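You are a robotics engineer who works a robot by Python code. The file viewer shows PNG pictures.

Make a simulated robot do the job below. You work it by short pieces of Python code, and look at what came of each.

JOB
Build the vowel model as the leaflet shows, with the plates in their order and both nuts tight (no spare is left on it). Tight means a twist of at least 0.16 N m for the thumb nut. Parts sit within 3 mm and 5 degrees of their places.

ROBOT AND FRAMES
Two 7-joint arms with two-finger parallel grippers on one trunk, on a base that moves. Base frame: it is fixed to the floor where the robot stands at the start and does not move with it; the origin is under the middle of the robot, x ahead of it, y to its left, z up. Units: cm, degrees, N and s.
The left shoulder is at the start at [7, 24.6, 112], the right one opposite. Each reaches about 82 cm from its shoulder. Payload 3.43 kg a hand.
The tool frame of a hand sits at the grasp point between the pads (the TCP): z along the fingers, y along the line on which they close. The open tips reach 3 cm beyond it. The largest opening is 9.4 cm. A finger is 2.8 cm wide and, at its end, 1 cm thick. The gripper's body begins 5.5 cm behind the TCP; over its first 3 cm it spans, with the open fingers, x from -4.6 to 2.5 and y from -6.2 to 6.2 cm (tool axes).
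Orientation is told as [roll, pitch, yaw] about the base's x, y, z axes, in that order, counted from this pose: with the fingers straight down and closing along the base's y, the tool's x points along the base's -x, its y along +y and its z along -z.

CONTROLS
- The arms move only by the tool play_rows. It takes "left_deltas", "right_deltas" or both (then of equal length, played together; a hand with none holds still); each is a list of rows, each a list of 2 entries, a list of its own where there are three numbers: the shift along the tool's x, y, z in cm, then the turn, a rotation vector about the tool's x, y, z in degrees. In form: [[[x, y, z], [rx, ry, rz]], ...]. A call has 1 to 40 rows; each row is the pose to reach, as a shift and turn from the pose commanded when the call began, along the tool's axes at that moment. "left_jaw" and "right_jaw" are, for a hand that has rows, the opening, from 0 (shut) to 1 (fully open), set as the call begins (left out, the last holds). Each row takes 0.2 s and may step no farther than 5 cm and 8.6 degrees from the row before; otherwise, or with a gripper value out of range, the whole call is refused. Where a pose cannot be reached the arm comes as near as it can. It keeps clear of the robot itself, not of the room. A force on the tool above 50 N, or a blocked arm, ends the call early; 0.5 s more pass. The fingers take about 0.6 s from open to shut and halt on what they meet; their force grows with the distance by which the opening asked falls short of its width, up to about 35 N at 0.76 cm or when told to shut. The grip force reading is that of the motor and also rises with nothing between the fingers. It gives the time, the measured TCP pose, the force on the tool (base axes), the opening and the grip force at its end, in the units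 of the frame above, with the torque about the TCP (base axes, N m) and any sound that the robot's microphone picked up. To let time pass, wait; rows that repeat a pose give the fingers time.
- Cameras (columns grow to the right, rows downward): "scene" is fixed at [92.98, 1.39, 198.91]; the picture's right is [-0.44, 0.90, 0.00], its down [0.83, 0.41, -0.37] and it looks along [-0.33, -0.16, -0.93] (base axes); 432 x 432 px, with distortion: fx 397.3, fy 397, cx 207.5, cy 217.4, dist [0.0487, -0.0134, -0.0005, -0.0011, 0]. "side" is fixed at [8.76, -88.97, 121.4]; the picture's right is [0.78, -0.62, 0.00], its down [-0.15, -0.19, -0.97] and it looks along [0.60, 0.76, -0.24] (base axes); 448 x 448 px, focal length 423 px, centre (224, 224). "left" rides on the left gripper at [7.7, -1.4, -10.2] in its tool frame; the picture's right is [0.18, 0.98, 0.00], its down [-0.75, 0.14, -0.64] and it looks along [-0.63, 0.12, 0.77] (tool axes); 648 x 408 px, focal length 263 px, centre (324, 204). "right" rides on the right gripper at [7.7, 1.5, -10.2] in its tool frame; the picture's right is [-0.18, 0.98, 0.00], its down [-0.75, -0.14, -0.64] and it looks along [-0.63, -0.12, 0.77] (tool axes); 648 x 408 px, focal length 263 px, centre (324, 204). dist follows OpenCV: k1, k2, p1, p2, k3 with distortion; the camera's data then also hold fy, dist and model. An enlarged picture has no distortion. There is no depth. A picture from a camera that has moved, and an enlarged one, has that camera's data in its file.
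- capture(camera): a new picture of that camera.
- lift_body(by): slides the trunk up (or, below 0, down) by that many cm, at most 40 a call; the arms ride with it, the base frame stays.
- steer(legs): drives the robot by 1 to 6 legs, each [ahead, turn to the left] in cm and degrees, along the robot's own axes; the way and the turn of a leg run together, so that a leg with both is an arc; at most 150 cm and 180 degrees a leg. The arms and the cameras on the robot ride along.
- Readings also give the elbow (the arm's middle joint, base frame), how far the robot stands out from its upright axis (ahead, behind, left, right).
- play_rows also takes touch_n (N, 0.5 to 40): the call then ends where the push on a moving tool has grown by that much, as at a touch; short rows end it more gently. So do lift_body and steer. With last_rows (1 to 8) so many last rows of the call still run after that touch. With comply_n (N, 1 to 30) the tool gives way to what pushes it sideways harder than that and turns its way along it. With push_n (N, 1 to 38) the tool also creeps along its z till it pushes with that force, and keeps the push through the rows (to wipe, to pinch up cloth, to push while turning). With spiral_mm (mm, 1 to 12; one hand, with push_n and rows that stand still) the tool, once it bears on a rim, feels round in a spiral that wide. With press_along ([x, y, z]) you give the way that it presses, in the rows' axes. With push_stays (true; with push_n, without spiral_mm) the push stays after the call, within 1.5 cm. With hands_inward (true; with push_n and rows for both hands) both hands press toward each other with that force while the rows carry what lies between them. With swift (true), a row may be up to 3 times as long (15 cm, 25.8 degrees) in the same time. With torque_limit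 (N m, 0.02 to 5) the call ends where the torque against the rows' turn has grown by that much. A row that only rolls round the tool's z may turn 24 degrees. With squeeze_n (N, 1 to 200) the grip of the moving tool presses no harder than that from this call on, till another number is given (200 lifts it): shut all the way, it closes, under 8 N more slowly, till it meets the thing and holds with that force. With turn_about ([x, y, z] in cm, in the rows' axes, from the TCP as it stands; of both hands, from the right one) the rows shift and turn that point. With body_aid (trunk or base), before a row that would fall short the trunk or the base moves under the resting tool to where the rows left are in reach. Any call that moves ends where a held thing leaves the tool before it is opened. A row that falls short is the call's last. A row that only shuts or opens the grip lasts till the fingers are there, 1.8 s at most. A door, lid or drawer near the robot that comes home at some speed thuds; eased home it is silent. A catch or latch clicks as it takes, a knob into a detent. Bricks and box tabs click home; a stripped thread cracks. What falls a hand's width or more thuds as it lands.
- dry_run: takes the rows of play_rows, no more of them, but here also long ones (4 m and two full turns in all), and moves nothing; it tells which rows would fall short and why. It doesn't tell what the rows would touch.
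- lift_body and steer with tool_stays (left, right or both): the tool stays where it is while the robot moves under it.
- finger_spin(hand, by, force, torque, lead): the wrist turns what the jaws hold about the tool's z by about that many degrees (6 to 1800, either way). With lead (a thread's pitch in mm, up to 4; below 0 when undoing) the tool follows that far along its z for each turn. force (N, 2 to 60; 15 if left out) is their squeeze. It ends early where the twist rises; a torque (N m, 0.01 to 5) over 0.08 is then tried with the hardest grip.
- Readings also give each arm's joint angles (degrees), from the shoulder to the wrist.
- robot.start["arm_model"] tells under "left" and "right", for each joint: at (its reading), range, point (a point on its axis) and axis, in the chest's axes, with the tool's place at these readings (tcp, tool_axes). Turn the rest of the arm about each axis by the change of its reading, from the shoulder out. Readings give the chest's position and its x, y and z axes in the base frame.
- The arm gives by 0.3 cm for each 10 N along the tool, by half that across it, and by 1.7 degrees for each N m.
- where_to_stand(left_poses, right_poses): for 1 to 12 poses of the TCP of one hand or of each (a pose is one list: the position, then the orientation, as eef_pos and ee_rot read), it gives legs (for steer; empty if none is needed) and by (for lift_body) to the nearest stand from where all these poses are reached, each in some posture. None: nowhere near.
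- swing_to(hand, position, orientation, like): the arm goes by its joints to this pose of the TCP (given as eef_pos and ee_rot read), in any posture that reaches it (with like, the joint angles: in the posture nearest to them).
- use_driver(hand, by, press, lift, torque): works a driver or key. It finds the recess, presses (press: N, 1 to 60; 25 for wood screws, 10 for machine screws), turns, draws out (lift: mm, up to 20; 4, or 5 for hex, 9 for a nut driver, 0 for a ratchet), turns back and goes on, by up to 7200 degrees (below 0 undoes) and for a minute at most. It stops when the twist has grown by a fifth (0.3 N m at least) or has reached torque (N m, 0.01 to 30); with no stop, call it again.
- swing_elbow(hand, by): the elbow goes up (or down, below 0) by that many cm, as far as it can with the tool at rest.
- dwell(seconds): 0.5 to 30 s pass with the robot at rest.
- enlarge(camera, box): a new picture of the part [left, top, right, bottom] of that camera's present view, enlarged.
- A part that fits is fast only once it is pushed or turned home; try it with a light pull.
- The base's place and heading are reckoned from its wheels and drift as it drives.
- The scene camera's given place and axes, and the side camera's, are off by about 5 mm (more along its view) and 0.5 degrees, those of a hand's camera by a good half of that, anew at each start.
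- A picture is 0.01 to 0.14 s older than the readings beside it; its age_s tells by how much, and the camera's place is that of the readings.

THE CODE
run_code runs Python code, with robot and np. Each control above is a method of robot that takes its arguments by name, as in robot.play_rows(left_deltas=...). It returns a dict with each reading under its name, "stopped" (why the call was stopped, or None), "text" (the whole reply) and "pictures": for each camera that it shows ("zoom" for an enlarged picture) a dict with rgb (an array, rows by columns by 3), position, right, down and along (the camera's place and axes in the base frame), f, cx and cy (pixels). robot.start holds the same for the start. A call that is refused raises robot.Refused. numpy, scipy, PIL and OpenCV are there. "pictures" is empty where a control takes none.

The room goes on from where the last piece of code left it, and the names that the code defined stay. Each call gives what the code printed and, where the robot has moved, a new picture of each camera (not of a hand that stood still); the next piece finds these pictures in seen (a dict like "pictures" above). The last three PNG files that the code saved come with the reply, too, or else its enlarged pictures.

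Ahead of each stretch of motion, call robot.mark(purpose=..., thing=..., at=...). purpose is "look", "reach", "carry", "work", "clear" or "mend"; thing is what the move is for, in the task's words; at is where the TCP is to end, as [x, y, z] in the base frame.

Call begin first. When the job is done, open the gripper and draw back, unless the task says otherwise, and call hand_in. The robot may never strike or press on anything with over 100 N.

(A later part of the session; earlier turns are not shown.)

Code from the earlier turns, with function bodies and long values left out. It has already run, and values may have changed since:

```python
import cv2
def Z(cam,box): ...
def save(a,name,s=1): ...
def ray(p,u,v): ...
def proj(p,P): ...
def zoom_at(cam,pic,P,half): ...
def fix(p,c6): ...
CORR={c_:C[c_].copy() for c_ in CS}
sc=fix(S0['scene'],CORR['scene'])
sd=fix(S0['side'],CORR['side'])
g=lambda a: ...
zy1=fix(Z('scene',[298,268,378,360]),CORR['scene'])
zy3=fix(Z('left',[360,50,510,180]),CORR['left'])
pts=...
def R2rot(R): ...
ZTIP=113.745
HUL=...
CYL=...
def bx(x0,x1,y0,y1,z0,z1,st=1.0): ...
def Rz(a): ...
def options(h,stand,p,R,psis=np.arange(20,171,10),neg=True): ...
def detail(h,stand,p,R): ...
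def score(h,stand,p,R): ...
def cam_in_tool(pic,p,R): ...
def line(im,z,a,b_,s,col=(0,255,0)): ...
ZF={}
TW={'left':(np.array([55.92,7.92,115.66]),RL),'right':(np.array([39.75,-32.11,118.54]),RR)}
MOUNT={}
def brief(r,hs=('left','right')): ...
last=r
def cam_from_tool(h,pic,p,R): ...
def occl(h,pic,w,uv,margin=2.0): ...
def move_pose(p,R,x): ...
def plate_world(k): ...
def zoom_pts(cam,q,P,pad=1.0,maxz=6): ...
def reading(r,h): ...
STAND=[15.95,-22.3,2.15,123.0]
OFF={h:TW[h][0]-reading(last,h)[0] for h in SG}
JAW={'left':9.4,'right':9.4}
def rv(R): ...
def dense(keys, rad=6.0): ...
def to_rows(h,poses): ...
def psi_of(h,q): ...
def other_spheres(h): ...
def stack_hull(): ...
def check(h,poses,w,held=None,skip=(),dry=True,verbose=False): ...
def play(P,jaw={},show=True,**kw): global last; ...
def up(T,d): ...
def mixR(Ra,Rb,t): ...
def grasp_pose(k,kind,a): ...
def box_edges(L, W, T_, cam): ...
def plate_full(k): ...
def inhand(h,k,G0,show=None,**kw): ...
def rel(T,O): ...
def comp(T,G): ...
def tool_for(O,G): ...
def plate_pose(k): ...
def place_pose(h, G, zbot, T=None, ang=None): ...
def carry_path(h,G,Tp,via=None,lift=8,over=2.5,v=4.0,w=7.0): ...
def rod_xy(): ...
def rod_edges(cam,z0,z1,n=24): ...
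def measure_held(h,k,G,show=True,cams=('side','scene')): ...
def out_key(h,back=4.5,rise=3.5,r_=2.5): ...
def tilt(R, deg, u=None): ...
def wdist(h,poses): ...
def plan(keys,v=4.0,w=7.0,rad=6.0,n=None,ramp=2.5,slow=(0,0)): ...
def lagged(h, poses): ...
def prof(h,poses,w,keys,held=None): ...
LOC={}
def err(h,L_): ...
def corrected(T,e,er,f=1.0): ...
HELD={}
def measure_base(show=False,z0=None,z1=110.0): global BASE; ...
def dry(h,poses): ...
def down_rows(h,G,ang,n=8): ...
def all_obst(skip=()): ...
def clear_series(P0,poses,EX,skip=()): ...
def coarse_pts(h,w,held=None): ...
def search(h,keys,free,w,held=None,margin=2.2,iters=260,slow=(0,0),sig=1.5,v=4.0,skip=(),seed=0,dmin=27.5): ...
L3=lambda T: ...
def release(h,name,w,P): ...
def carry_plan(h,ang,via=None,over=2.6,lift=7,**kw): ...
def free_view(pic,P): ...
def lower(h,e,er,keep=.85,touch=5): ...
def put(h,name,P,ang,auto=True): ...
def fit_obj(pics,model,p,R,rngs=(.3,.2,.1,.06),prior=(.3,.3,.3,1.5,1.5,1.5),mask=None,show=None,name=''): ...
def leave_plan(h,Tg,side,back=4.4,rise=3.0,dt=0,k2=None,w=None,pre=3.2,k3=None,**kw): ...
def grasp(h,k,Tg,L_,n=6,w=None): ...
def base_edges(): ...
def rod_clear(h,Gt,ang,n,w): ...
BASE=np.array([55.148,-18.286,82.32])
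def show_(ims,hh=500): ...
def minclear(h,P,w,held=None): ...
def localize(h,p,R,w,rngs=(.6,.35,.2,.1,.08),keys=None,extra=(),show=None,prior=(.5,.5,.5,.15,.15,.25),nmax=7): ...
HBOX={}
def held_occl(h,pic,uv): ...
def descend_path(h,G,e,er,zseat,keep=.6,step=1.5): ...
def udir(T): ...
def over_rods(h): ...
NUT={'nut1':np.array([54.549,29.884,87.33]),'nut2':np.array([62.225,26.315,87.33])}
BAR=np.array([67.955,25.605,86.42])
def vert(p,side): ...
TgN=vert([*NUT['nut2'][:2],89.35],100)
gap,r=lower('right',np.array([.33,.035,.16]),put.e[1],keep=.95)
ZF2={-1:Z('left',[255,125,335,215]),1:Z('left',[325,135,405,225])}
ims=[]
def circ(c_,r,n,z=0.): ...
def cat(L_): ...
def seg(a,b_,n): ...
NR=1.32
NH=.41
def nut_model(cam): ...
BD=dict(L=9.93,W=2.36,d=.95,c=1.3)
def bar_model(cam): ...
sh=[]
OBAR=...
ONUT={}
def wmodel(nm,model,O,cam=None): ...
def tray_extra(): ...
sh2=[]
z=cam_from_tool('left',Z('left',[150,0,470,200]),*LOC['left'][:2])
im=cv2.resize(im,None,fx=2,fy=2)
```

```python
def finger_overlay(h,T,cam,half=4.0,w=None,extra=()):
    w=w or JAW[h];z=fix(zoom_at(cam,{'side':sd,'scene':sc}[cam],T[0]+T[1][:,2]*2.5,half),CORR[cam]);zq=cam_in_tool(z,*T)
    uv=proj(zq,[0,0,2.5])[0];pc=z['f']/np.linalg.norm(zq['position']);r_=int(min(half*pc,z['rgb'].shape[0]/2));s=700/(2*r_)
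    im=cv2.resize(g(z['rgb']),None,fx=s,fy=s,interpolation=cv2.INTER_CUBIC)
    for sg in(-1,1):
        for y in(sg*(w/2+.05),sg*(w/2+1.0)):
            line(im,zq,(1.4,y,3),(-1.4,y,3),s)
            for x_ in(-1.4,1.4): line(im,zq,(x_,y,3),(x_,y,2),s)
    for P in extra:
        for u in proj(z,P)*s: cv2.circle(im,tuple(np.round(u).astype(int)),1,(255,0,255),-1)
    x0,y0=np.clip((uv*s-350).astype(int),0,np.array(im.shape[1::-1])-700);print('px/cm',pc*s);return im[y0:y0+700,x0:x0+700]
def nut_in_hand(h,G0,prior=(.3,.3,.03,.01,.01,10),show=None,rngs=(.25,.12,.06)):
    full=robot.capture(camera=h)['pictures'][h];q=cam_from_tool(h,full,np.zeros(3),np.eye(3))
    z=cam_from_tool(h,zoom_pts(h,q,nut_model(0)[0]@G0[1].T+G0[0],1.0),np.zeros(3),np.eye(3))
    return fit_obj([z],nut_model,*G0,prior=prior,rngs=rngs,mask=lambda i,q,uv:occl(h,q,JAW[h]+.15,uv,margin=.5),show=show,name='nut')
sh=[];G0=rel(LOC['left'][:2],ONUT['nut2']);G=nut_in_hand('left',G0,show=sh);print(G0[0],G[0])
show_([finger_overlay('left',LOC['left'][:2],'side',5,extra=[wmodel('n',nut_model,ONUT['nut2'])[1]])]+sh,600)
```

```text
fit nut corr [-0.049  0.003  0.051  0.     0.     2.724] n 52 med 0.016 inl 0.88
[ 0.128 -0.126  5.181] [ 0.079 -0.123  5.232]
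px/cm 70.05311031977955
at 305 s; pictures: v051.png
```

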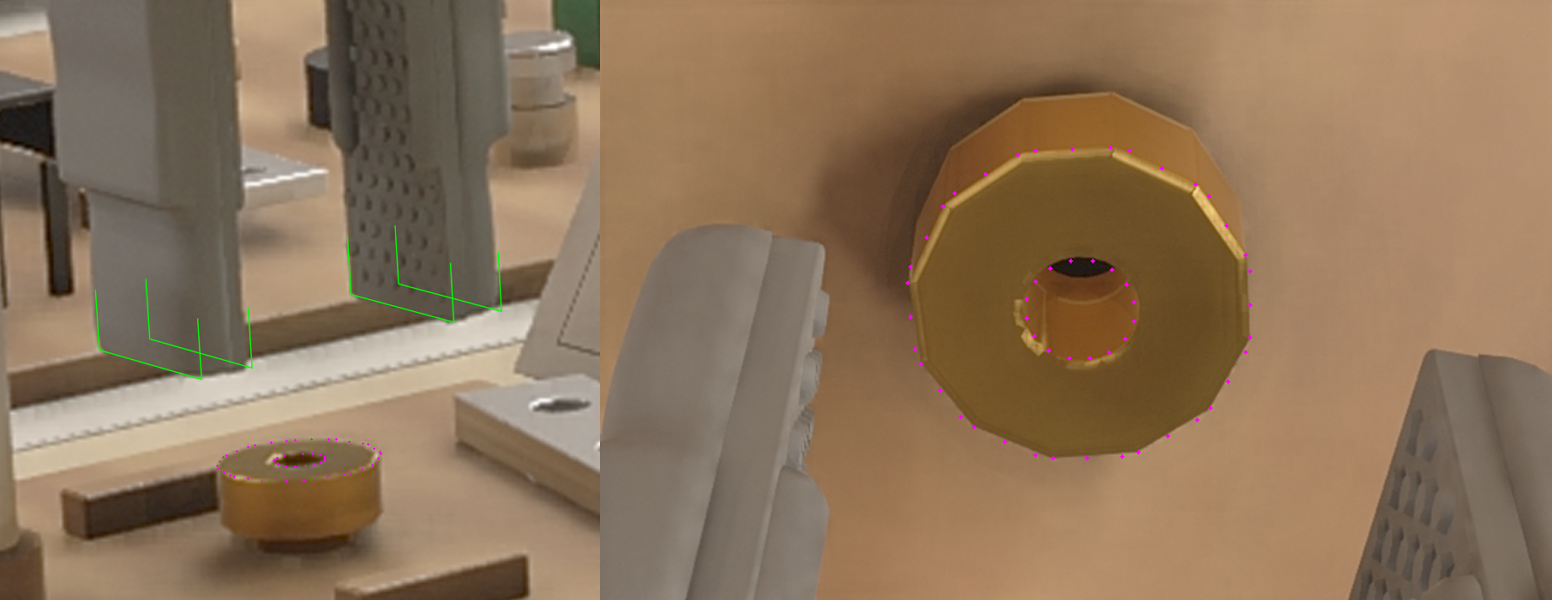

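```python
def grasp_nut(nm,G,side,gz=2.03,w=3.5):
    h='left';O=comp(TW[h],G)
    Tg=vert(O[0]+[0,0,gz],side)
    r=play({h:plan([TW[h],Tg],n=6,ramp=2)},touch_n=5,show=False,jaw={h:w})
    if r['stopped']: brief(r,[h]);raise RuntimeError('touch on the way down')
    r=play({h:[TW[h]]},jaw={h:0},show=False);print('grip',r[h+'_gripper_width'],r[h+'_finger_force'],r[h+'_force'])
    sh=[];G1=nut_in_hand(h,rel(Tg,O),show=sh,prior=(.2,.2,.02,.01,.01,10));print('in hand',G1[0],rv(G1[1]));CYL.pop(nm);HELD[h]=(nm,G1)
    HBOX[nm]=bx(-1.3,1.3,-1.3,1.3,-1.45,0,9)
    return sh
G=(np.array([.09,-.123,5.21]),G[1])
robot.mark(purpose='reach',thing='thumb nut',at=L3(TgN))
sh=grasp_nut('nut2',G,114)
NP=bx(-1.3,1.3,-1.3,1.3,-1.45,0,.6)
def nut_carry(j,side,vias):
    G=HELD['left'][1];T0=TW['left'];HP=NP@G[1].T+G[0]
    Tp=vert([*rod_xy()[j],ZTIP+.6+1.45+G[0][2]],side);Tp=(Tp[0]-Tp[1][:,:2]@G[0][:2]-[.12,.12,0],Tp[1])
    P=search('left',[T0,(*up(T0,10),3)]+[(np.array(v,float),mixR(T0[1],Tp[1],f),10) for v,f in vias]+[(Tp[0]+[.5,2.5,2.6],Tp[1],3),Tp],list(range(2,2+len(vias))),JAW['left'],held=HP,margin=2.5,dmin=29)
    check('left',P,JAW['left'],held=HP,skip=('table','tray'),dry=False);minclear('left',P,JAW['left'],HP)
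    return P,dry('left',P+[up(Tp,-4)])
P2,ok=nut_carry(1,172,[([59,2,120],.7)]);show_(sh,400)
```

```text
grip 2.47 35.5 [-0.4, -0.5, -0.4]
fit nut corr [-0.14  -0.003  0.01   0.     0.    -1.72 ] n 38 med 0.011 inl 0.84
in hand [-0.14  -0.003  2.04 ] [110.081 142.342   0.038]
search pen 0.41 rows 18 wd 39..49
   rodL [36.9, 36.9, 36.9, 36.3, 33.9, 30.9, 27.7, 24.6, 21.6, 19.0, 16.7, 14.8, 11.7, 8.5, 5.4, 2.9, 1.4, 0.8]
check left 18 rows; hand (0.65, 'ribA', 0) held (0.6, 'rodL', 17) arm (3.73, 'easel', 2, 110) other 18.9 psi 113 -> 110 [ 122   32   81  111  -28 -107  101]
{'easel': 2.7, 'table': 0.8, 'tray': -0.2, 'ribA': 0.7, 'ribB': 2.7, 'bar': 2.1, 'rodL': 0.8, 'mic': 1.6}
at 307 s; pictures: scene, left, side, v052.png
```

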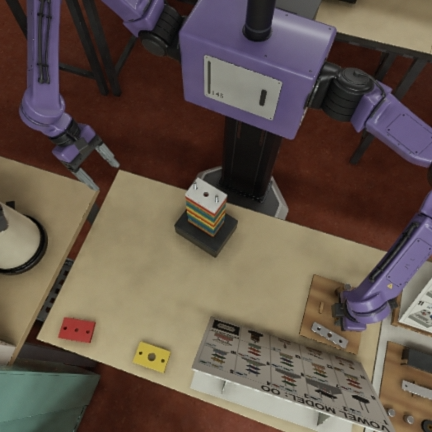

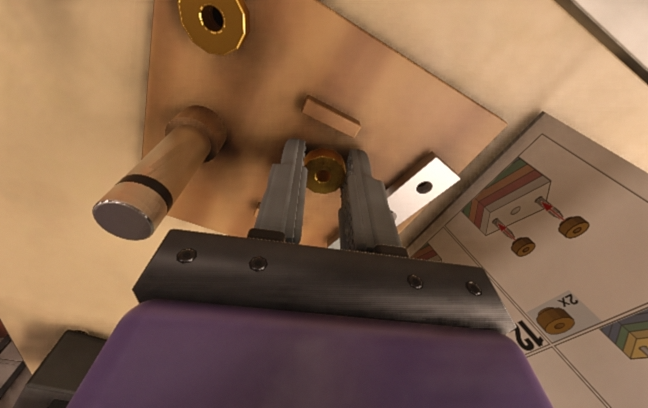

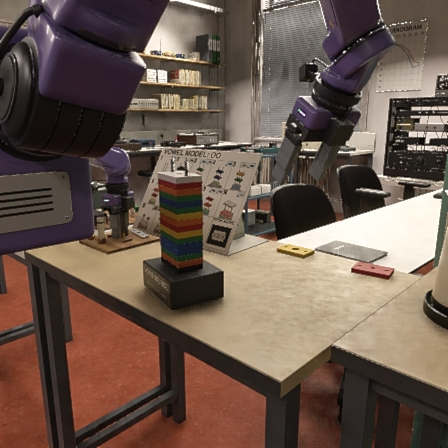

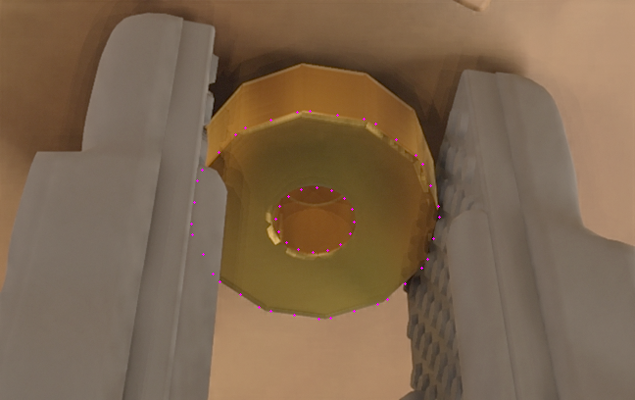

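```python
assert ok
robot.mark(purpose='carry',thing='thumb nut',at=L3(up(P2[-1],-1.3)))
r=play({'left':P2},show=False);brief(r,['left'])
# pose of the white plate from the fixed cameras, as a mark for the hand camera
def fit_white(show=None):
    zs=[fix(zoom_at(c_,p_,[*BASE[:2],110],6.0),CORR[c_]) for c_,p_ in(('side',sd),('scene',sc))]
    return fit_obj(zs,plate_full('w'),*OW,prior=(.15,.15,.1,.05,.05,1),rngs=(.2,.1,.06),show=show,name='white')
OW=(np.array([*BASE[:2],110.45]),Rz(BASE[2]));sh=[];OW=fit_white(sh);print(OW[0],rv(OW[1]))
def white_extra(T):
    cam=T[0]+T[1]@MOUNT['left'][0];P,Tt=plate_full('w')(OW[1].T@(cam-OW[0]));m=~(np.abs(np.abs(P[:,0])-3.195)+np.abs(P[:,1])<.9)
    return [('white',P[m]@OW[1].T+OW[0],Tt[m]@OW[1].T)]
L_=localize('left',*TW['left'],JAW['left'],extra=white_extra(TW['left']),rngs=(.4,.25,.12,.08))
G=nut_in_hand('left',HELD['left'][1],prior=(.2,.2,.02,.01,.01,10));On=comp(L_[:2],G);print('nut',G[0],On[0],'rod',rod_xy()[1])
nb=circ((0,0),1.3,24,-1.03)[0]@On[1].T*1+On[0]
ex=[wmodel('n',nut_model,On)[1],np.array([[*rod_xy()[1],ZTIP]])]
show_([finger_overlay('left',L_[:2],'side',3.5,extra=ex),finger_overlay('left',L_[:2],'scene',3.5,extra=ex)],650)
```

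```text
t 311.5 stopped None | base [15.87, -22.56, 1.9] chest [15.56, -22.16, 122.85]
  left [55.09, -15.26, 117.9] [0.0, -0.1, -8.4] F [-0.2, 0.0, -1.1] T [0.01, 0.01, 0.01] w 2.47 35.6 
     q [143.5, 25.4, 59.6, 111.3, -19.6, -88.7, 81.9] elb [38.5, 13.21, 143.58]
  >> left joints allow a turn about the tool's z of: [320.0, -120.0]
fit white corr [-0.047  0.025 -0.109  0.009  0.035  0.174] n 253 med 0.014 inl 0.75
[ 55.101 -18.261 110.341] [ 0.033  0.022 82.494]
loc left ['y3', 'white'] corr [ 0.131  0.144  0.026 -0.069  0.046 -0.232] n 125 med 0.008 inl 1.00
fit nut corr [-0.018 -0.011  0.01   0.     0.    -0.907] n 39 med 0.020 inl 0.77
nut [-0.157 -0.013  2.05 ] [ 55.599 -15.115 115.811] rod [ 55.575 -15.123]
px/cm 100.39746155686639
px/cm 100.38732054859348
at 311 s; pictures: scene, left, side, v053.png
```

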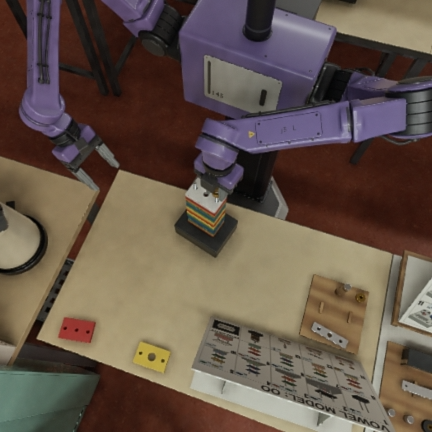

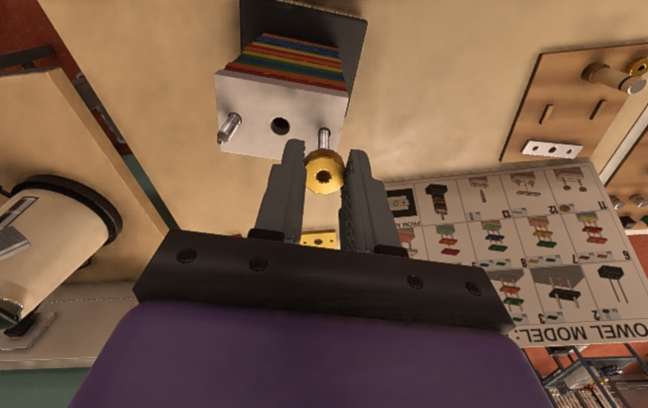

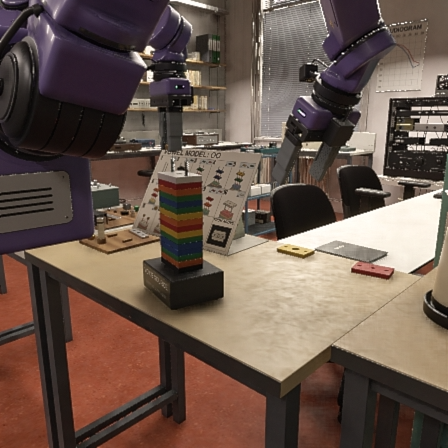

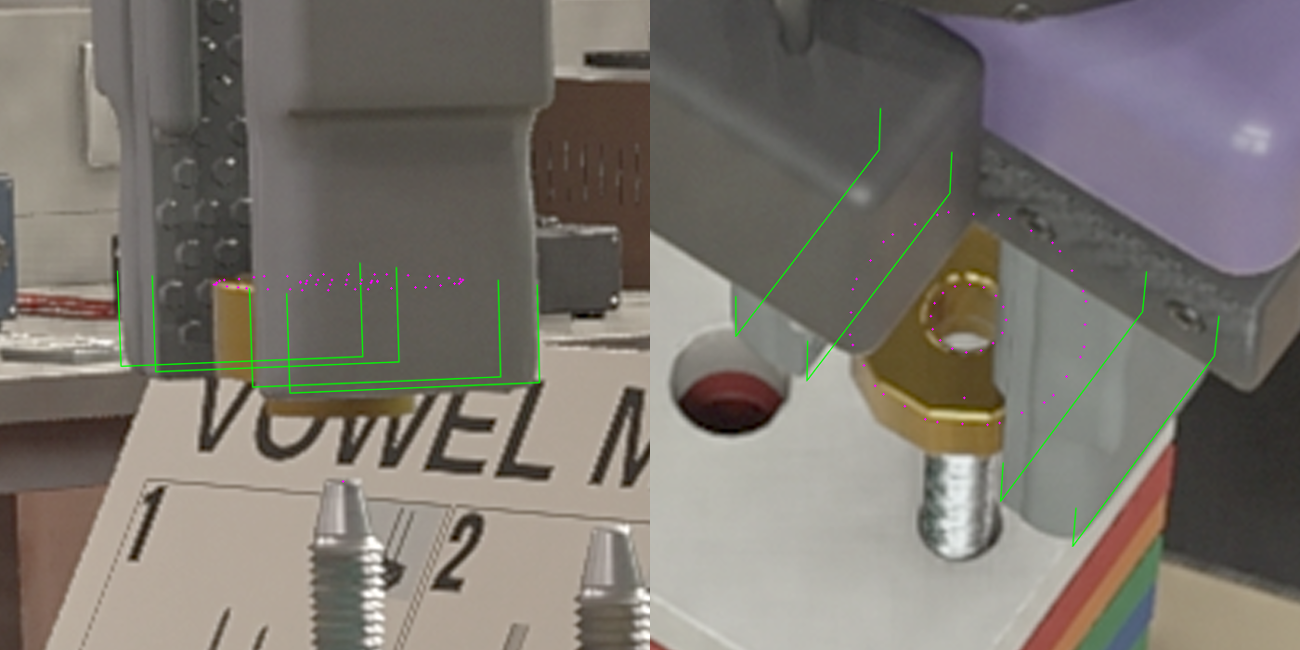

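```python
HELD['left']=('nut2',G);ERR=(L_[0]-TW['left'][0]);print(ERR)
T0=TW['left'];dxy=np.array([*(rod_xy()[1]-On[0][:2])*.5,0])
P=[(T0[0]+dxy+[0,0,-z_],T0[1]) for z_ in(.15,.4,.7,.95,1.15,1.3,1.42,1.54,1.66,1.78,1.9)]
r=play({'left':P},touch_n=3,show=False);brief(r,['left'])
def nut_view(j,z=112.5,half=3.0):
    return [g(zoom_at('side',sd,[*rod_xy()[j],z],half)['rgb']),Z('left',[264,120,384,220])['rgb']]
def relocate(rngs=(.4,.25,.12,.08)):
    L_=localize('left',*TW['left'],JAW['left'],extra=white_extra(TW['left']),rngs=rngs);print('  tcp',L_[0],R2rot(L_[1]));return L_
L_=relocate();print('nut top',comp(L_[:2],G)[0]);show_(nut_view(1,113.5),450)
```

```text
[0.131 0.144 0.026]
t 314.0 stopped None | base [15.87, -22.56, 1.9] chest [15.57, -22.16, 122.87]
  left [54.95, -15.34, 116.11] [0.0, -0.2, -8.0] F [-0.3, -0.4, -0.7] T [0.01, -0.05, -0.01] w 2.47 35.1 
     q [141.5, 25.5, 59.2, 112.8, -23.0, -86.1, 82.7] elb [39.47, 13.14, 143.15]
  >> left joints allow a turn about the tool's z of: [320.0, -130.0]
loc left ['white'] corr [ 0.122  0.138  0.027 -0.058 -0.106  0.079] n 72 med 0.012 inl 0.93
  tcp [ 55.426 -15.086 115.962] [-0.043 -0.113 -7.921]
nut top [ 55.584 -15.123 113.912]
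at 314 s; pictures: scene, left, side, v054.png
```

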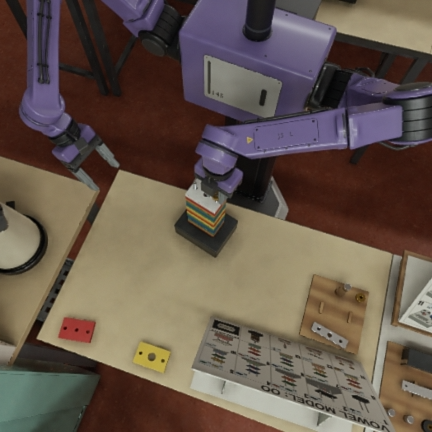

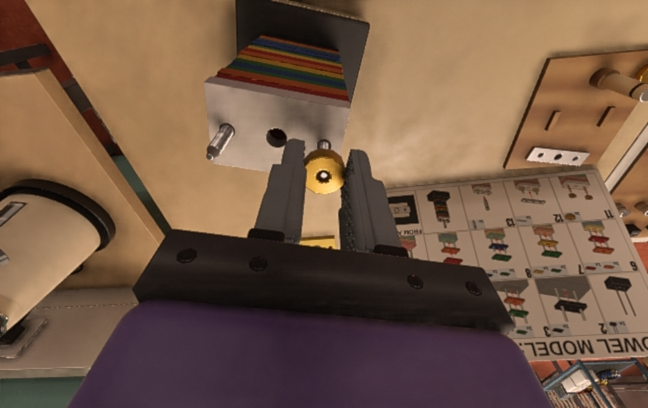

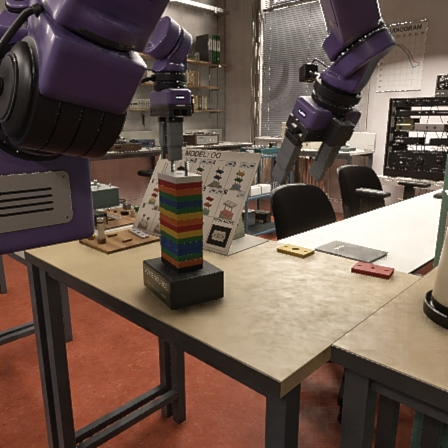

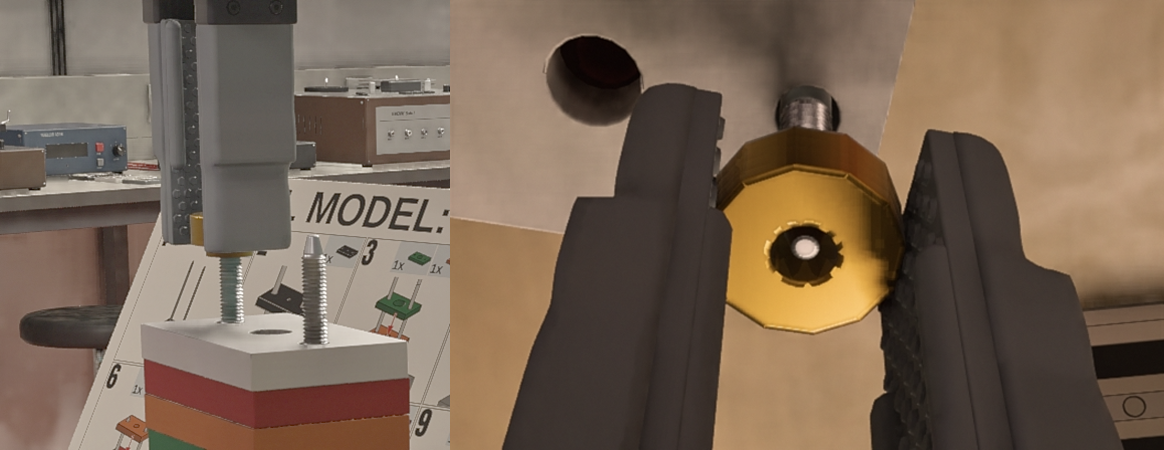

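```python
T0=TW['left']
P=[up(T0,-z_) for z_ in np.arange(.1,1.21,.1)]
r=play({'left':P},touch_n=3,show=False);brief(r,['left'])
L_=relocate();print('nut top',comp(L_[:2],G)[0]);show_(nut_view(1,113),400)
```

```text
t 316.8 stopped None | base [15.87, -22.56, 1.9] chest [15.56, -22.18, 122.87]
  left [54.94, -15.29, 114.82] [0.0, -0.2, -7.9] F [1.1, -0.4, -0.9] T [-0.01, -0.01, -0.01] w 2.47 34.5 
     q [140.7, 25.1, 58.4, 113.5, -24.8, -84.0, 82.5] elb [39.8, 13.07, 142.72]
  >> left joints allow a turn about the tool's z of: [320.0, -130.0]
loc left ['white'] corr [ 0.16   0.099  0.067 -0.025 -0.022  0.085] n 72 med 0.008 inl 0.88
  tcp [ 55.464 -15.126 114.802] [-0.022 -0.026 -7.915]
nut top [ 55.619 -15.162 112.752]
at 317 s; pictures: scene, left, side, v055.png
```

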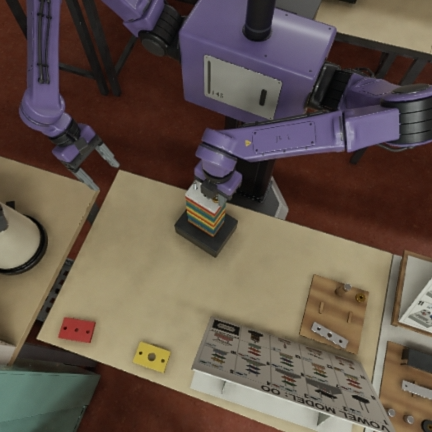

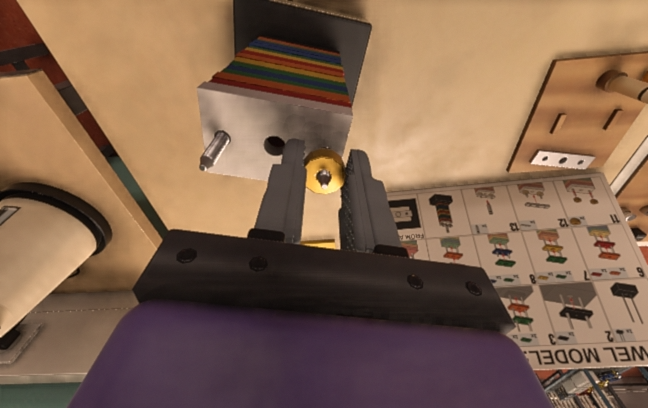

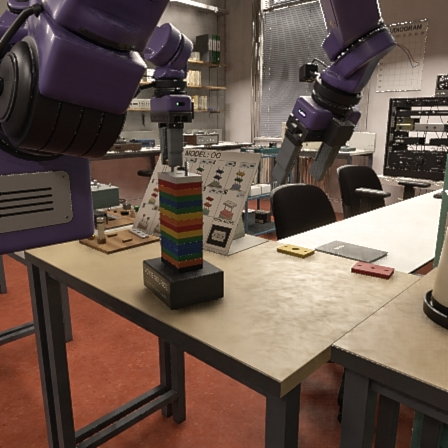

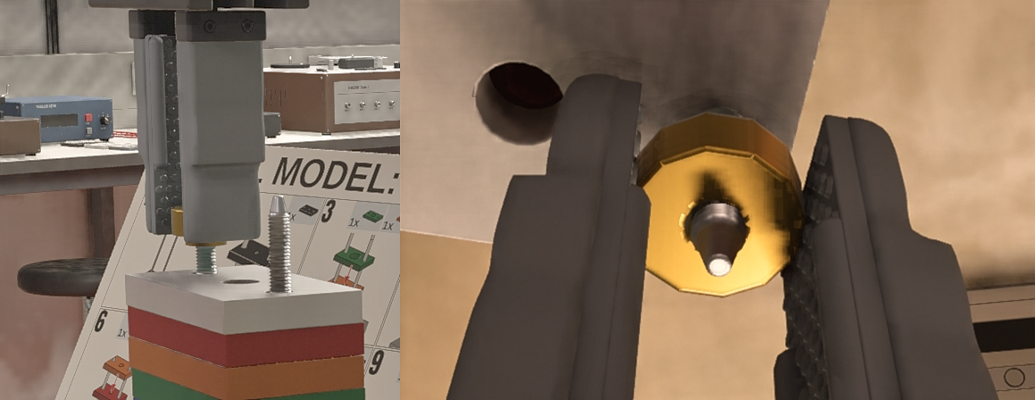

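```python
T0=TW['left']
P=[(T0[0]+[-.02,.02,-z_],T0[1]) for z_ in np.arange(.08,1.21,.08)]
r=play({'left':P},touch_n=3,show=False);brief(r,['left'])
L_=relocate();print('nut top',comp(L_[:2],G)[0]);show_(nut_view(1,112),400)
```

```text
pose taken from the reading: left
t 319.0 stopped stopped in row 9 (left hand): the force on the tool changed by as much as was asked; the commanded pose now lies on the row's line, as far along as the tool got | base [15.87, -22.56, 1.9] chest [15.57, -22.17, 122.87]
  left [55.09, -15.33, 114.42] [0.0, -0.2, -7.9] F [0.1, 0.3, 0.6] T [0.02, 0.01, -0.02] w 2.47 35.3 
     q [140.4, 25.1, 58.1, 113.9, -25.5, -83.2, 82.4] elb [39.77, 13.34, 142.8]
  >> left joints allow a turn about the tool's z of: [320.0, -130.0]
  >> stopped in row 9 (left hand): the force on the tool changed by as much as was asked; the commanded pose now lies on the row's line, as far along as the tool got
loc left ['white'] corr [ 0.19   0.226  0.004 -0.066 -0.096  0.128] n 70 med 0.011 inl 0.93
  tcp [ 55.441 -15.071 114.287] [-0.052 -0.104 -7.872]
nut top [ 55.598 -15.108 112.237]
at 319 s; pictures: scene, left, side, v056.png
```

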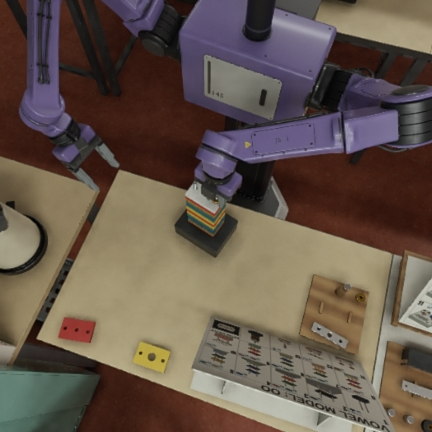

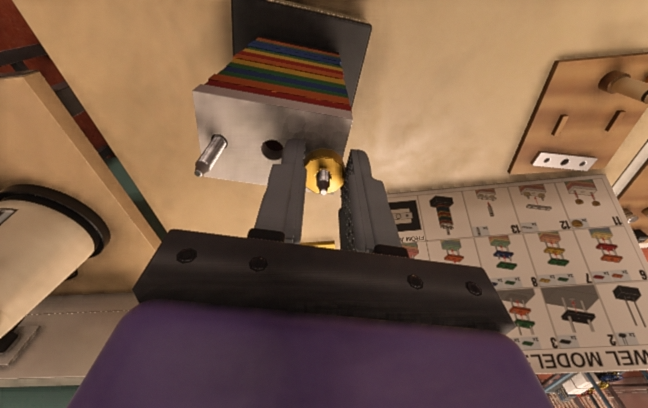

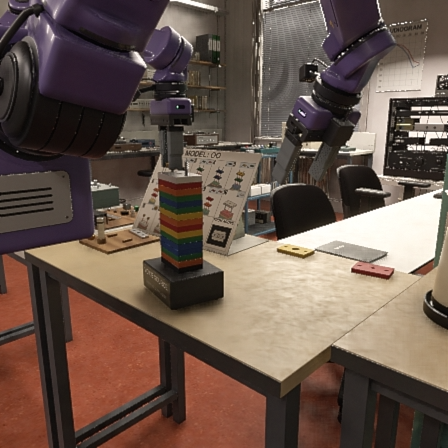

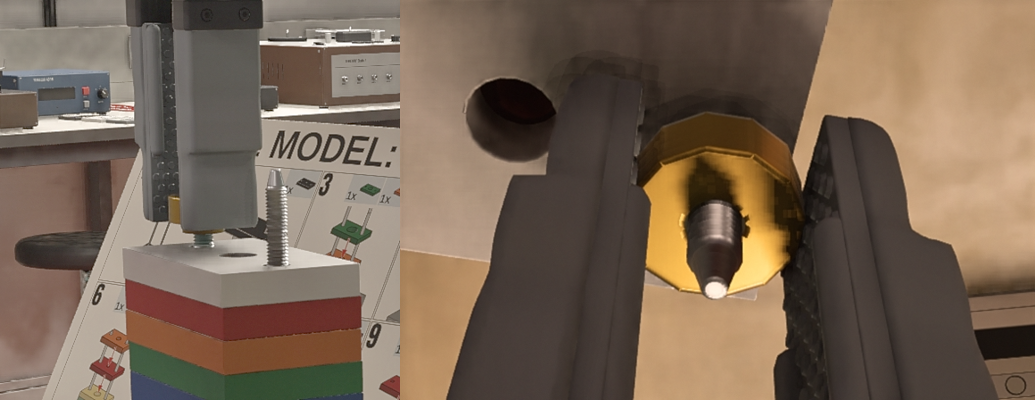

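```python
TW['left']=(L_[0]-[.13,.13,.03],TW['left'][1])
def first_turn(G,deg=180):
    global last
    n=14;t=np.linspace(0,1,n+1)[1:];a=deg*(t-np.sin(2*np.pi*t)/(2*np.pi)*.6)
    rows=[[[0,0,0],[0,0,float(x_)]] for x_ in a]
    r=robot.play_rows(left_deltas=rows,turn_about=[float(G[0][0]),float(G[0][1]),float(G[0][2])],push_n=3,torque_limit=0.1);last=r;brief(r,['left'])
    p,R=reading(r,'left');TW['left']=(p+OFF['left'],Rz(.15)@R);JAW['left']=r['left_gripper_width']
    return r
robot.mark(purpose='work',thing='thumb nut',at=[55.6,-15.1,113.8])
r=first_turn(G)
L_=relocate();G2=nut_in_hand('left',G,prior=(.2,.2,.02,.01,.01,10));print('nut',G2[0],comp(L_[:2],G2)[0]);show_(nut_view(1,112),400)
```

```text
t 322.3 stopped None | base [15.87, -22.56, 1.9] chest [15.53, -22.19, 122.87]
  left [55.29, -15.31, 114.26] [0.0, -0.1, 171.9] F [0.1, 1.3, 2.5] T [-0.05, -0.01, 0.03] w 2.47 35.0 
     q [109.5, 33.1, 88.1, 113.3, -35.0, -111.9, -73.5] elb [45.65, 16.62, 131.37]
  >> left joints allow a turn about the tool's z of: [140.0, -310.0]
loc left ['white'] corr [ 0.276  0.118  0.052  0.02   0.128 -0.051] n 60 med 0.007 inl 0.87
  tcp [ 55.727 -15.159 114.175] [ -0.002  -0.229 171.999]
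fit nut corr [-0.011 -0.002  0.009  0.     0.    -0.067] n 38 med 0.016 inl 0.58
nut [-0.168 -0.016  2.06 ] [ 55.554 -15.119 112.116]
at 322 s; pictures: scene, left, side, v057.png
```

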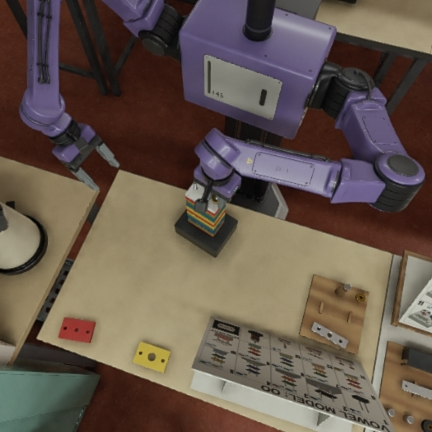

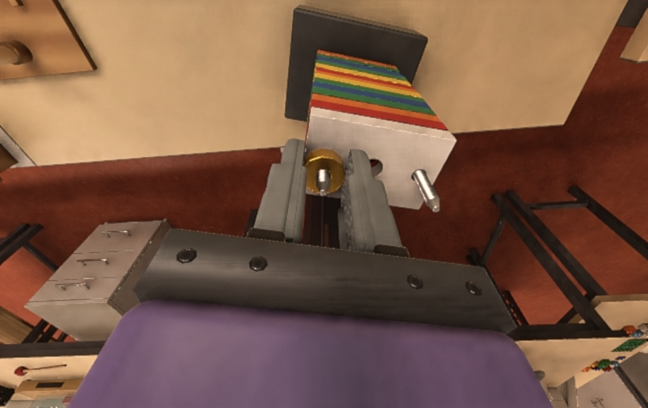

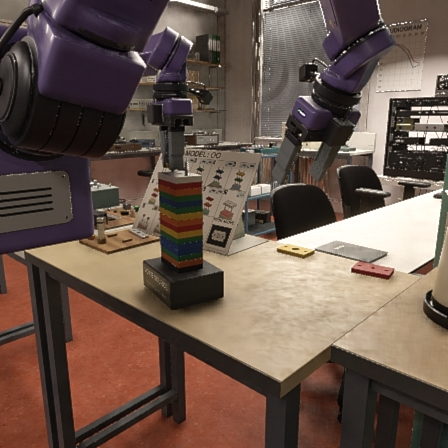

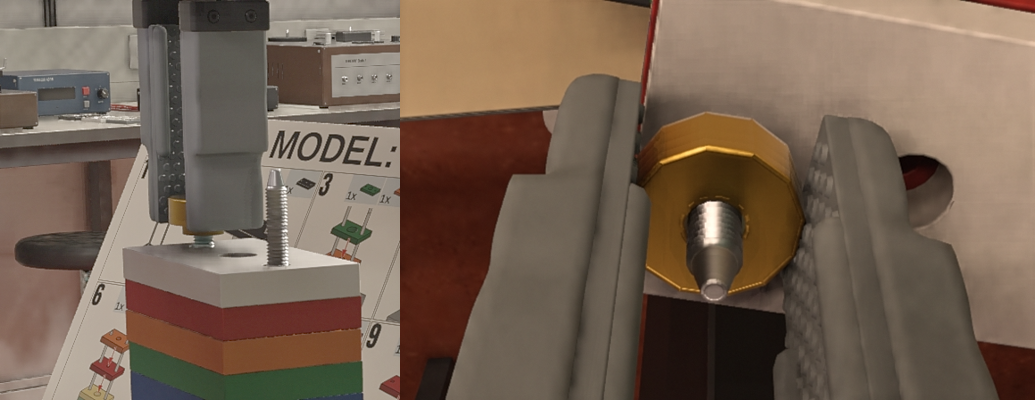

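```python
def centre_and_spin(j,L_,back=90,by=1600):
    global last
    T0=TW['left'];d=np.array([*(rod_xy()[j]-L_[0][:2]),0.03])
    play({'left':[T0]},jaw={'left':3.3},show=False);HELD.pop('left',None)
    t=np.linspace(0,1,7)[1:];t=t-np.sin(2*np.pi*t)/(2*np.pi)*.5
    r=play({'left':[(T0[0]+d*min(1,2*a),Rz(back*a)@T0[1]) for a in t]},show=False)
    L2=relocate();print('  off the rod',L2[0][:2]-rod_xy()[j])
    return L2
L2=centre_and_spin(1,L_)
def spin(by=1600,torque=.24):
    global last
    r=robot.finger_spin(hand='left',by=by,force=15,torque=torque,lead=1.25);last=r;brief(r,['left'])
    p,R=reading(r,'left');TW['left']=(p+OFF['left'],Rz(.15)@R);JAW['left']=r['left_gripper_width'];return r
if np.linalg.norm(L2[0][:2]-rod_xy()[1])<.12:
    r=spin();L_=relocate();show_(nut_view(1,111.5),400)
```

```text
loc left ['y3', 'r2', 'white'] corr [ 0.296  0.082 -0.069  0.158 -0.059  0.285] n 248 med 0.010 inl 0.90
  tcp [ 55.595 -15.158 114.084] [  0.037   0.064 -97.665]
  off the rod [ 0.02  -0.036]
t 386.1 stopped None | base [15.87, -22.56, 1.9] chest [15.68, -22.25, 122.72]
  left [55.07, -15.11, 113.91] [0.0, -0.8, 51.7] F [-0.2, -0.9, 0.9] T [0.01, 0.0, -0.01] w 3.96 0.2 
     q [86.7, 29.9, 110.3, 113.9, -31.9, -139.5, -172.6] elb [47.6, 15.74, 122.38]
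  >> fingers rolled: 1110.0
  >> strokes: 7
loc left ['y3', 'white'] corr [ 0.361 -0.022  0.146 -0.16   0.089 -0.011] n 154 med 0.010 inl 0.88
  tcp [ 55.592 -15.099 113.919] [-0.029 -0.619 51.839]
at 386 s; pictures: scene, left, side, v058.png
```

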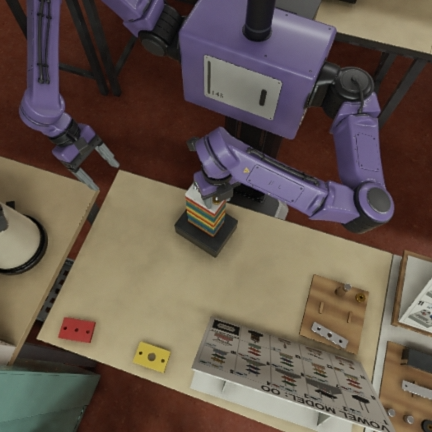

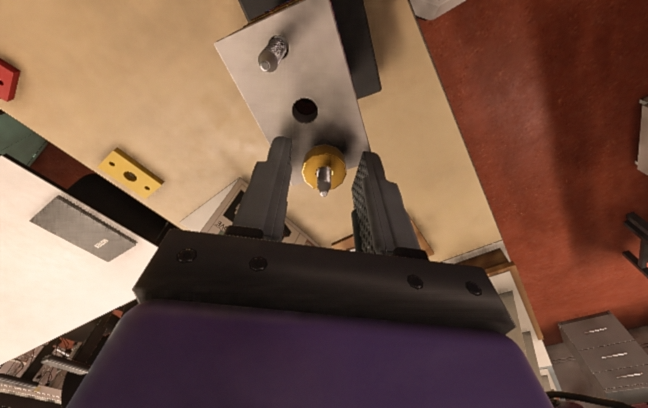

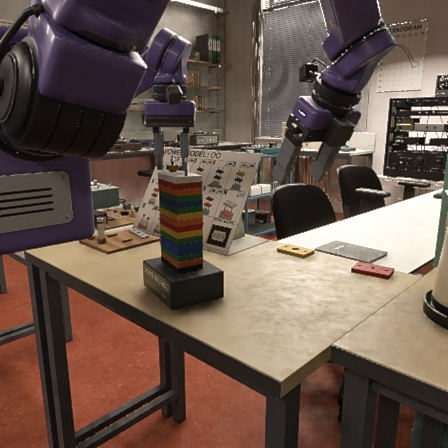

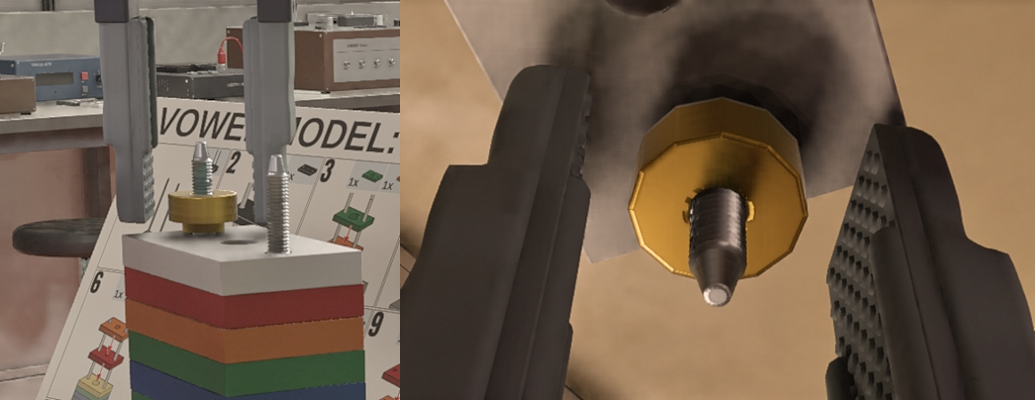

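```python
print([ (k,v) for k,v in r.items() if k not in('pictures','text') and not k.startswith(('left_','right_','chest'))])
def nut_height(j):
    z=fix(Z('side',[*(proj(sd,[*rod_xy()[j],111.2])[0]-14),*(proj(sd,[*rod_xy()[j],111.2])[0]+14)]),CORR['side']);s=1.8
    im=cv2.resize(g(z['rgb']),None,fx=s,fy=s,interpolation=cv2.INTER_CUBIC)
    for r_,z_,col in((.78,OW[0][2],(255,0,255)),(1.3,OW[0][2]+1.4,(0,255,0))):
        for u in proj(z,circ(rod_xy()[j],r_,20,z_)[0])*s: cv2.circle(im,tuple(np.round(u).astype(int)),1,col,-1)
    return im
show_([nut_height(1)],600)
```

```text
[('stopped', None), ('time_s', 386.1), ('trunk travel left (down, up)', [-80.9, 3.1]), ('robot x, y, heading', [15.87, -22.56, 1.9]), ('stands out', [50.5, 27.2, 43.5, 48.1]), ('fingers rolled', 1110.0), ('strokes', 7)]
at 386 s; pictures: v059.png
```

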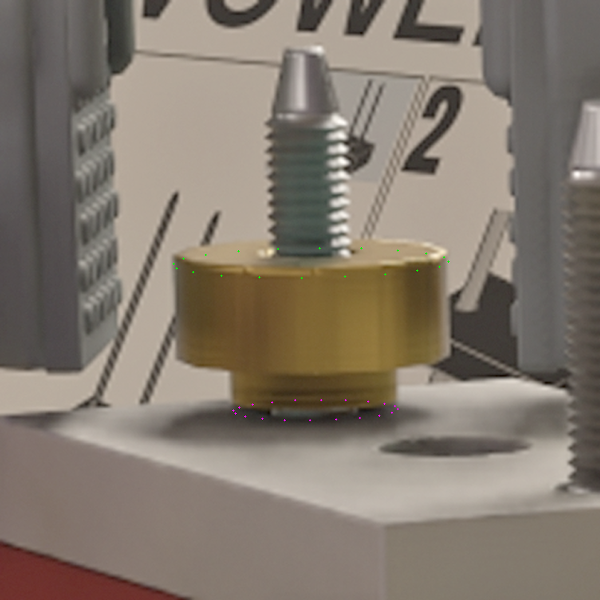

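```python
def roll_back(j,L_,back):
    T0=TW['left'];d=np.array([*(rod_xy()[j]-L_[0][:2]),0]);n=int(np.ceil(back/15))
    side=np.degrees(np.arctan2(T0[1][1,0],T0[1][0,0]));Rv=vert([0,0,0],side)[1]
    t=np.linspace(0,1,n+1)[1:];t=t-np.sin(2*np.pi*t)/(2*np.pi)*.5
    R1=Rv@L_[1].T@T0[1];R1=Rz(-rv(R1@T0[1].T)[2])@R1
    P=[(T0[0]+d*a,Rz(back*a)@mixR(T0[1],R1,a)) for a in t]
    r=play({'left':P},show=False);print(r['left_joint angles']);L2=relocate();print('  off the rod',L2[0][:2]-rod_xy()[j]);return L2
L2=roll_back(1,L_,175)
if np.linalg.norm(L2[0][:2]-rod_xy()[1])<.15:
    r=spin(by=540);L_=relocate();show_([nut_height(1)],500)
```

```text
[123.5, 31.7, 74.1, 113.8, -32.9, -97.7, -29.3]
loc left ['white'] corr [ 0.343 -0.015  0.226 -0.049 -0.032 -0.005] n 47 med 0.006 inl 0.94
  tcp [ 55.557 -15.115 113.998] [   0.086   -0.195 -133.156]
  off the rod [-0.018  0.007]
t 404.7 stopped the twist at the wrist rose to the torque asked for | base [15.87, -22.56, 1.9] chest [15.75, -22.17, 122.71]
  left [55.23, -15.28, 113.95] [0.1, 0.1, 70.4] F [-0.8, -0.2, 0.6] T [0.0, 0.0, 0.03] w 3.82 0.0 
     q [96.0, 32.4, 101.2, 113.7, -34.8, -126.0, -164.3] elb [47.29, 16.46, 126.28]
  >> fingers rolled: 145.0
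  >> strokes: 3
  >> stopped: the twist at the wrist rose to the torque asked for
loc left ['y3', 'white'] corr [ 0.182  0.122  0.149 -0.085  0.029 -0.066] n 155 med 0.010 inl 0.92
  tcp [ 55.573 -15.125 113.962] [ 0.099  0.19  70.484]
at 405 s; pictures: scene, left, side, v060.png
```

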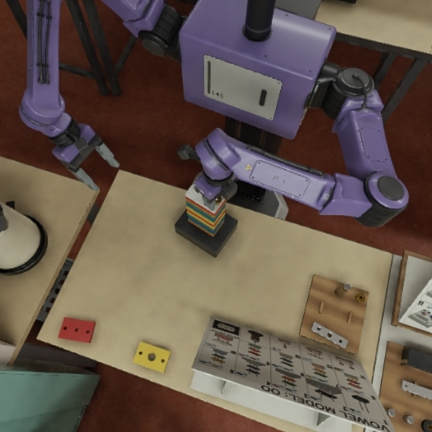

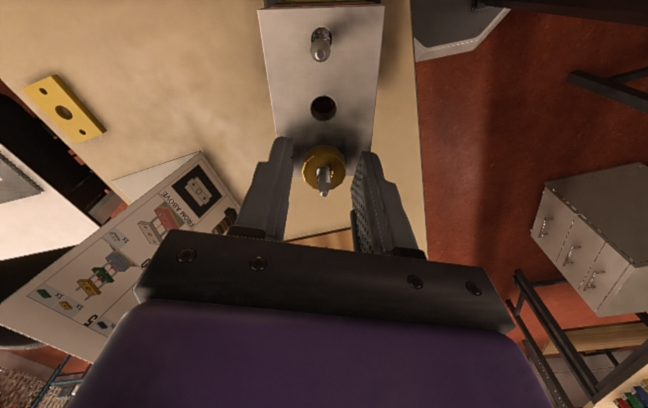

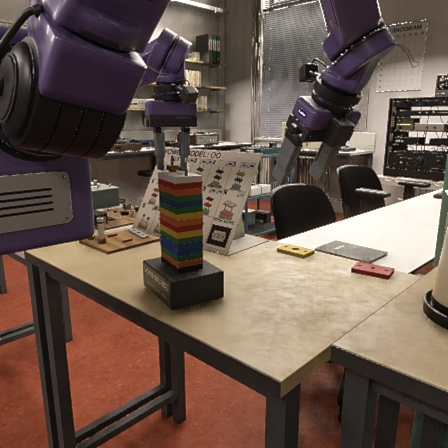

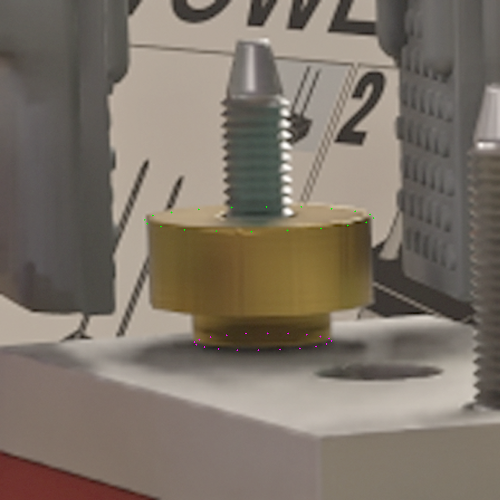

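```python
TW['left']=(L_[0]-[.12,.10,.03],L_[1])
CYL['nutA']=(*rod_xy()[1],1.35,111.75)
T0=TW['left'];s0=np.degrees(np.arctan2(T0[1][1,0],T0[1][0,0]))%360;print(s0)
TgN=vert([*(ONUT['nut1'][0][:2]-[.13,.0]),89.35],177)
ks=[T0,(*vert(T0[0]+[0,0,6.5],s0+35),2),(*vert([58,4,118],s0+140),10),(*vert([56,24,107],s0+250),6),up(TgN,10)]
PB=plan(ks,w=8.2,ramp=2);print(len(PB))
check('left',PB,3.8,skip=('table',),dry=True);d=minclear('left',PB,3.8);prof('left',PB,3.8,['rodL','rodR','easel','mic'])
print(minclear('left',[up(TgN,z_) for z_ in(10,10,10,10,10,8,6,4,2,0,0,0)],3.4))
```

```text
250.48401388306922
37
check left 37 rows; hand (0.47, 'nutA', 0) held None arm (4.5, 'easel', 36, 150) other 14.0 psi 88 -> 150 [162  45 -23 105 -31 -52   2]
  dry: left hand would fall short: row 23, 24, 25, 26, 27, 28, 29, 30, 31, 32, 33, 34, 35, 36, 37 (row 23: joint 6, 7 at its end (1 is at the shoulder); short by 1.0 cm and 179.0 degrees; another posture of the arm reaches the last pose; with body_aid the robot looks for a place from which the rows are in reach)
{'easel': 3.1, 'stack': 0.5, 'rodL': 1.4, 'mic': 3.4, 'nutA': 0.5}
   rodL [1.4, 1.4, 1.4, 1.4, 2.1, 3.1, 3.4, 3.3, 3.4, 3.6, 4.3, 5.5, 6.8, 8.4, 9.8, 11.1, 12.4, 13.8, 15.3, 16.8, 18.3, 19.7, 20.7, 21.9, 23.2, 24.7, 25.9, 27.1, 28.5, 30.1, 31.4, 32.5, 33.7, 35.0, 36.4, 37.8, 39.1]
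   rodR [4.3, 4.4, 4.6, 4.6, 4.7, 5.2, 5.9, 6.6, 7.6, 8.8, 10.1, 11.5, 13.0, 14.6, 16.1, 17.4, 18.7, 20.1, 21.4, 22.7, 24.2, 25.7, 26.8, 28.1, 29.5, 31.0, 32.2, 33.5, 34.9, 36.4, 37.6, 38.8, 40.0, 41.3, 42.7, 44.2, 45.4]
   easel [48.8, 48.8, 48.9, 49.0, 49.0, 48.2, 47.0, 45.6, 44.1, 42.3, 40.6, 39.1, 37.6, 36.3, 35.0, 33.6, 31.9, 29.1, 26.5, 24.0, 21.6, 19.5, 17.6, 15.9, 14.4, 12.8, 11.4, 10.1, 9.1, 8.3, 7.7, 7.3, 7.1, 6.1, 4.7, 3.6, 3.1]
   mic [40.4, 40.6, 41.3, 42.3, 43.0, 42.6, 41.4, 39.9, 38.4, 37.0, 35.7, 34.4, 33.2, 32.0, 30.9, 29.5, 28.1, 26.8, 25.5, 24.2, 22.9, 21.7, 20.5, 19.3, 18.0, 16.8, 15.6, 14.3, 13.1, 12.0, 10.9, 9.7, 8.4, 6.9, 5.2, 3.8, 3.4]
{'easel': 2.6, 'table': 1.5, 'tray': 0.5, 'ribA': 3.0, 'stack': 0.8, 'rodL': 2.0, 'mic': 1.3, 'nut1': 0.3, 'nutA': 1.1}
{'easel': 2.6, 'table': 1.5, 'tray': 0.5, 'ribA': 3.0, 'stack': 0.8, 'rodL': 2.0, 'mic': 1.3, 'nut1': 0.3, 'nutA': 1.1}
at 405 s; pictures: scene, side
```

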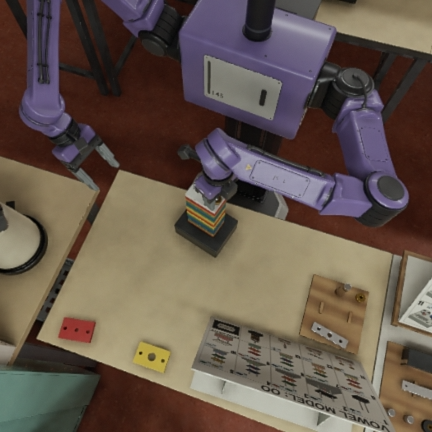

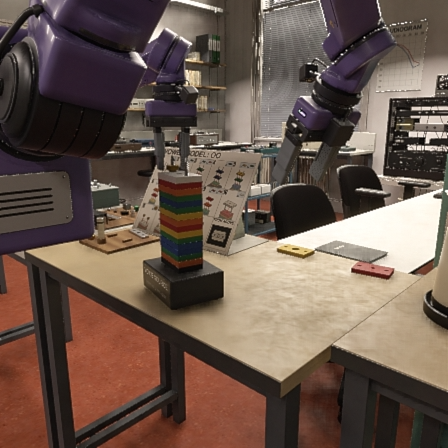

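```python
def to_rows(h,poses):
    p0,R0_=TW[h];out=[];prev=np.zeros(3)
    for p,R in poses:
        v=rv(R0_.T@R);n=np.linalg.norm(v)
        if n>1e-6:
            v2=v*(1-360/n)
            if np.linalg.norm(v2-prev)<np.linalg.norm(v-prev): v=v2
        prev=v;out.append([[round(float(a),4) for a in R0_.T@(p-p0)],[round(float(a),4) for a in v]])
    return out
print(dry('left',PB+[up(TgN,5),TgN]))
for T in(PB[-8],PB[-4],PB[-1],up(TgN,5),TgN):
    print(L3(T),[(int(a[0]),round(float(a[2][0]),1)) for a in options('left',STAND,*T,np.arange(50,171,20)) if a[1][0]>0])
```

```text
True
[56.2, 21.7, 108.0] [(90, 6.3), (170, 12.8)]
[55.1, 27.3, 102.7] [(90, 3.8), (150, 7.0), (170, 7.0)]
[54.4, 29.9, 99.3] [(70, 2.9), (90, 3.3), (150, 4.5), (170, 4.5)]
[54.4, 29.9, 94.3] [(70, 3.3), (90, 2.6), (130, 3.9), (150, 3.9), (170, 3.9)]
[54.4, 29.9, 89.3] [(70, 3.7), (90, 2.8), (110, 2.9), (130, 3.4), (150, 3.8), (170, 3.8)]
at 405 s; pictures: scene, side
```

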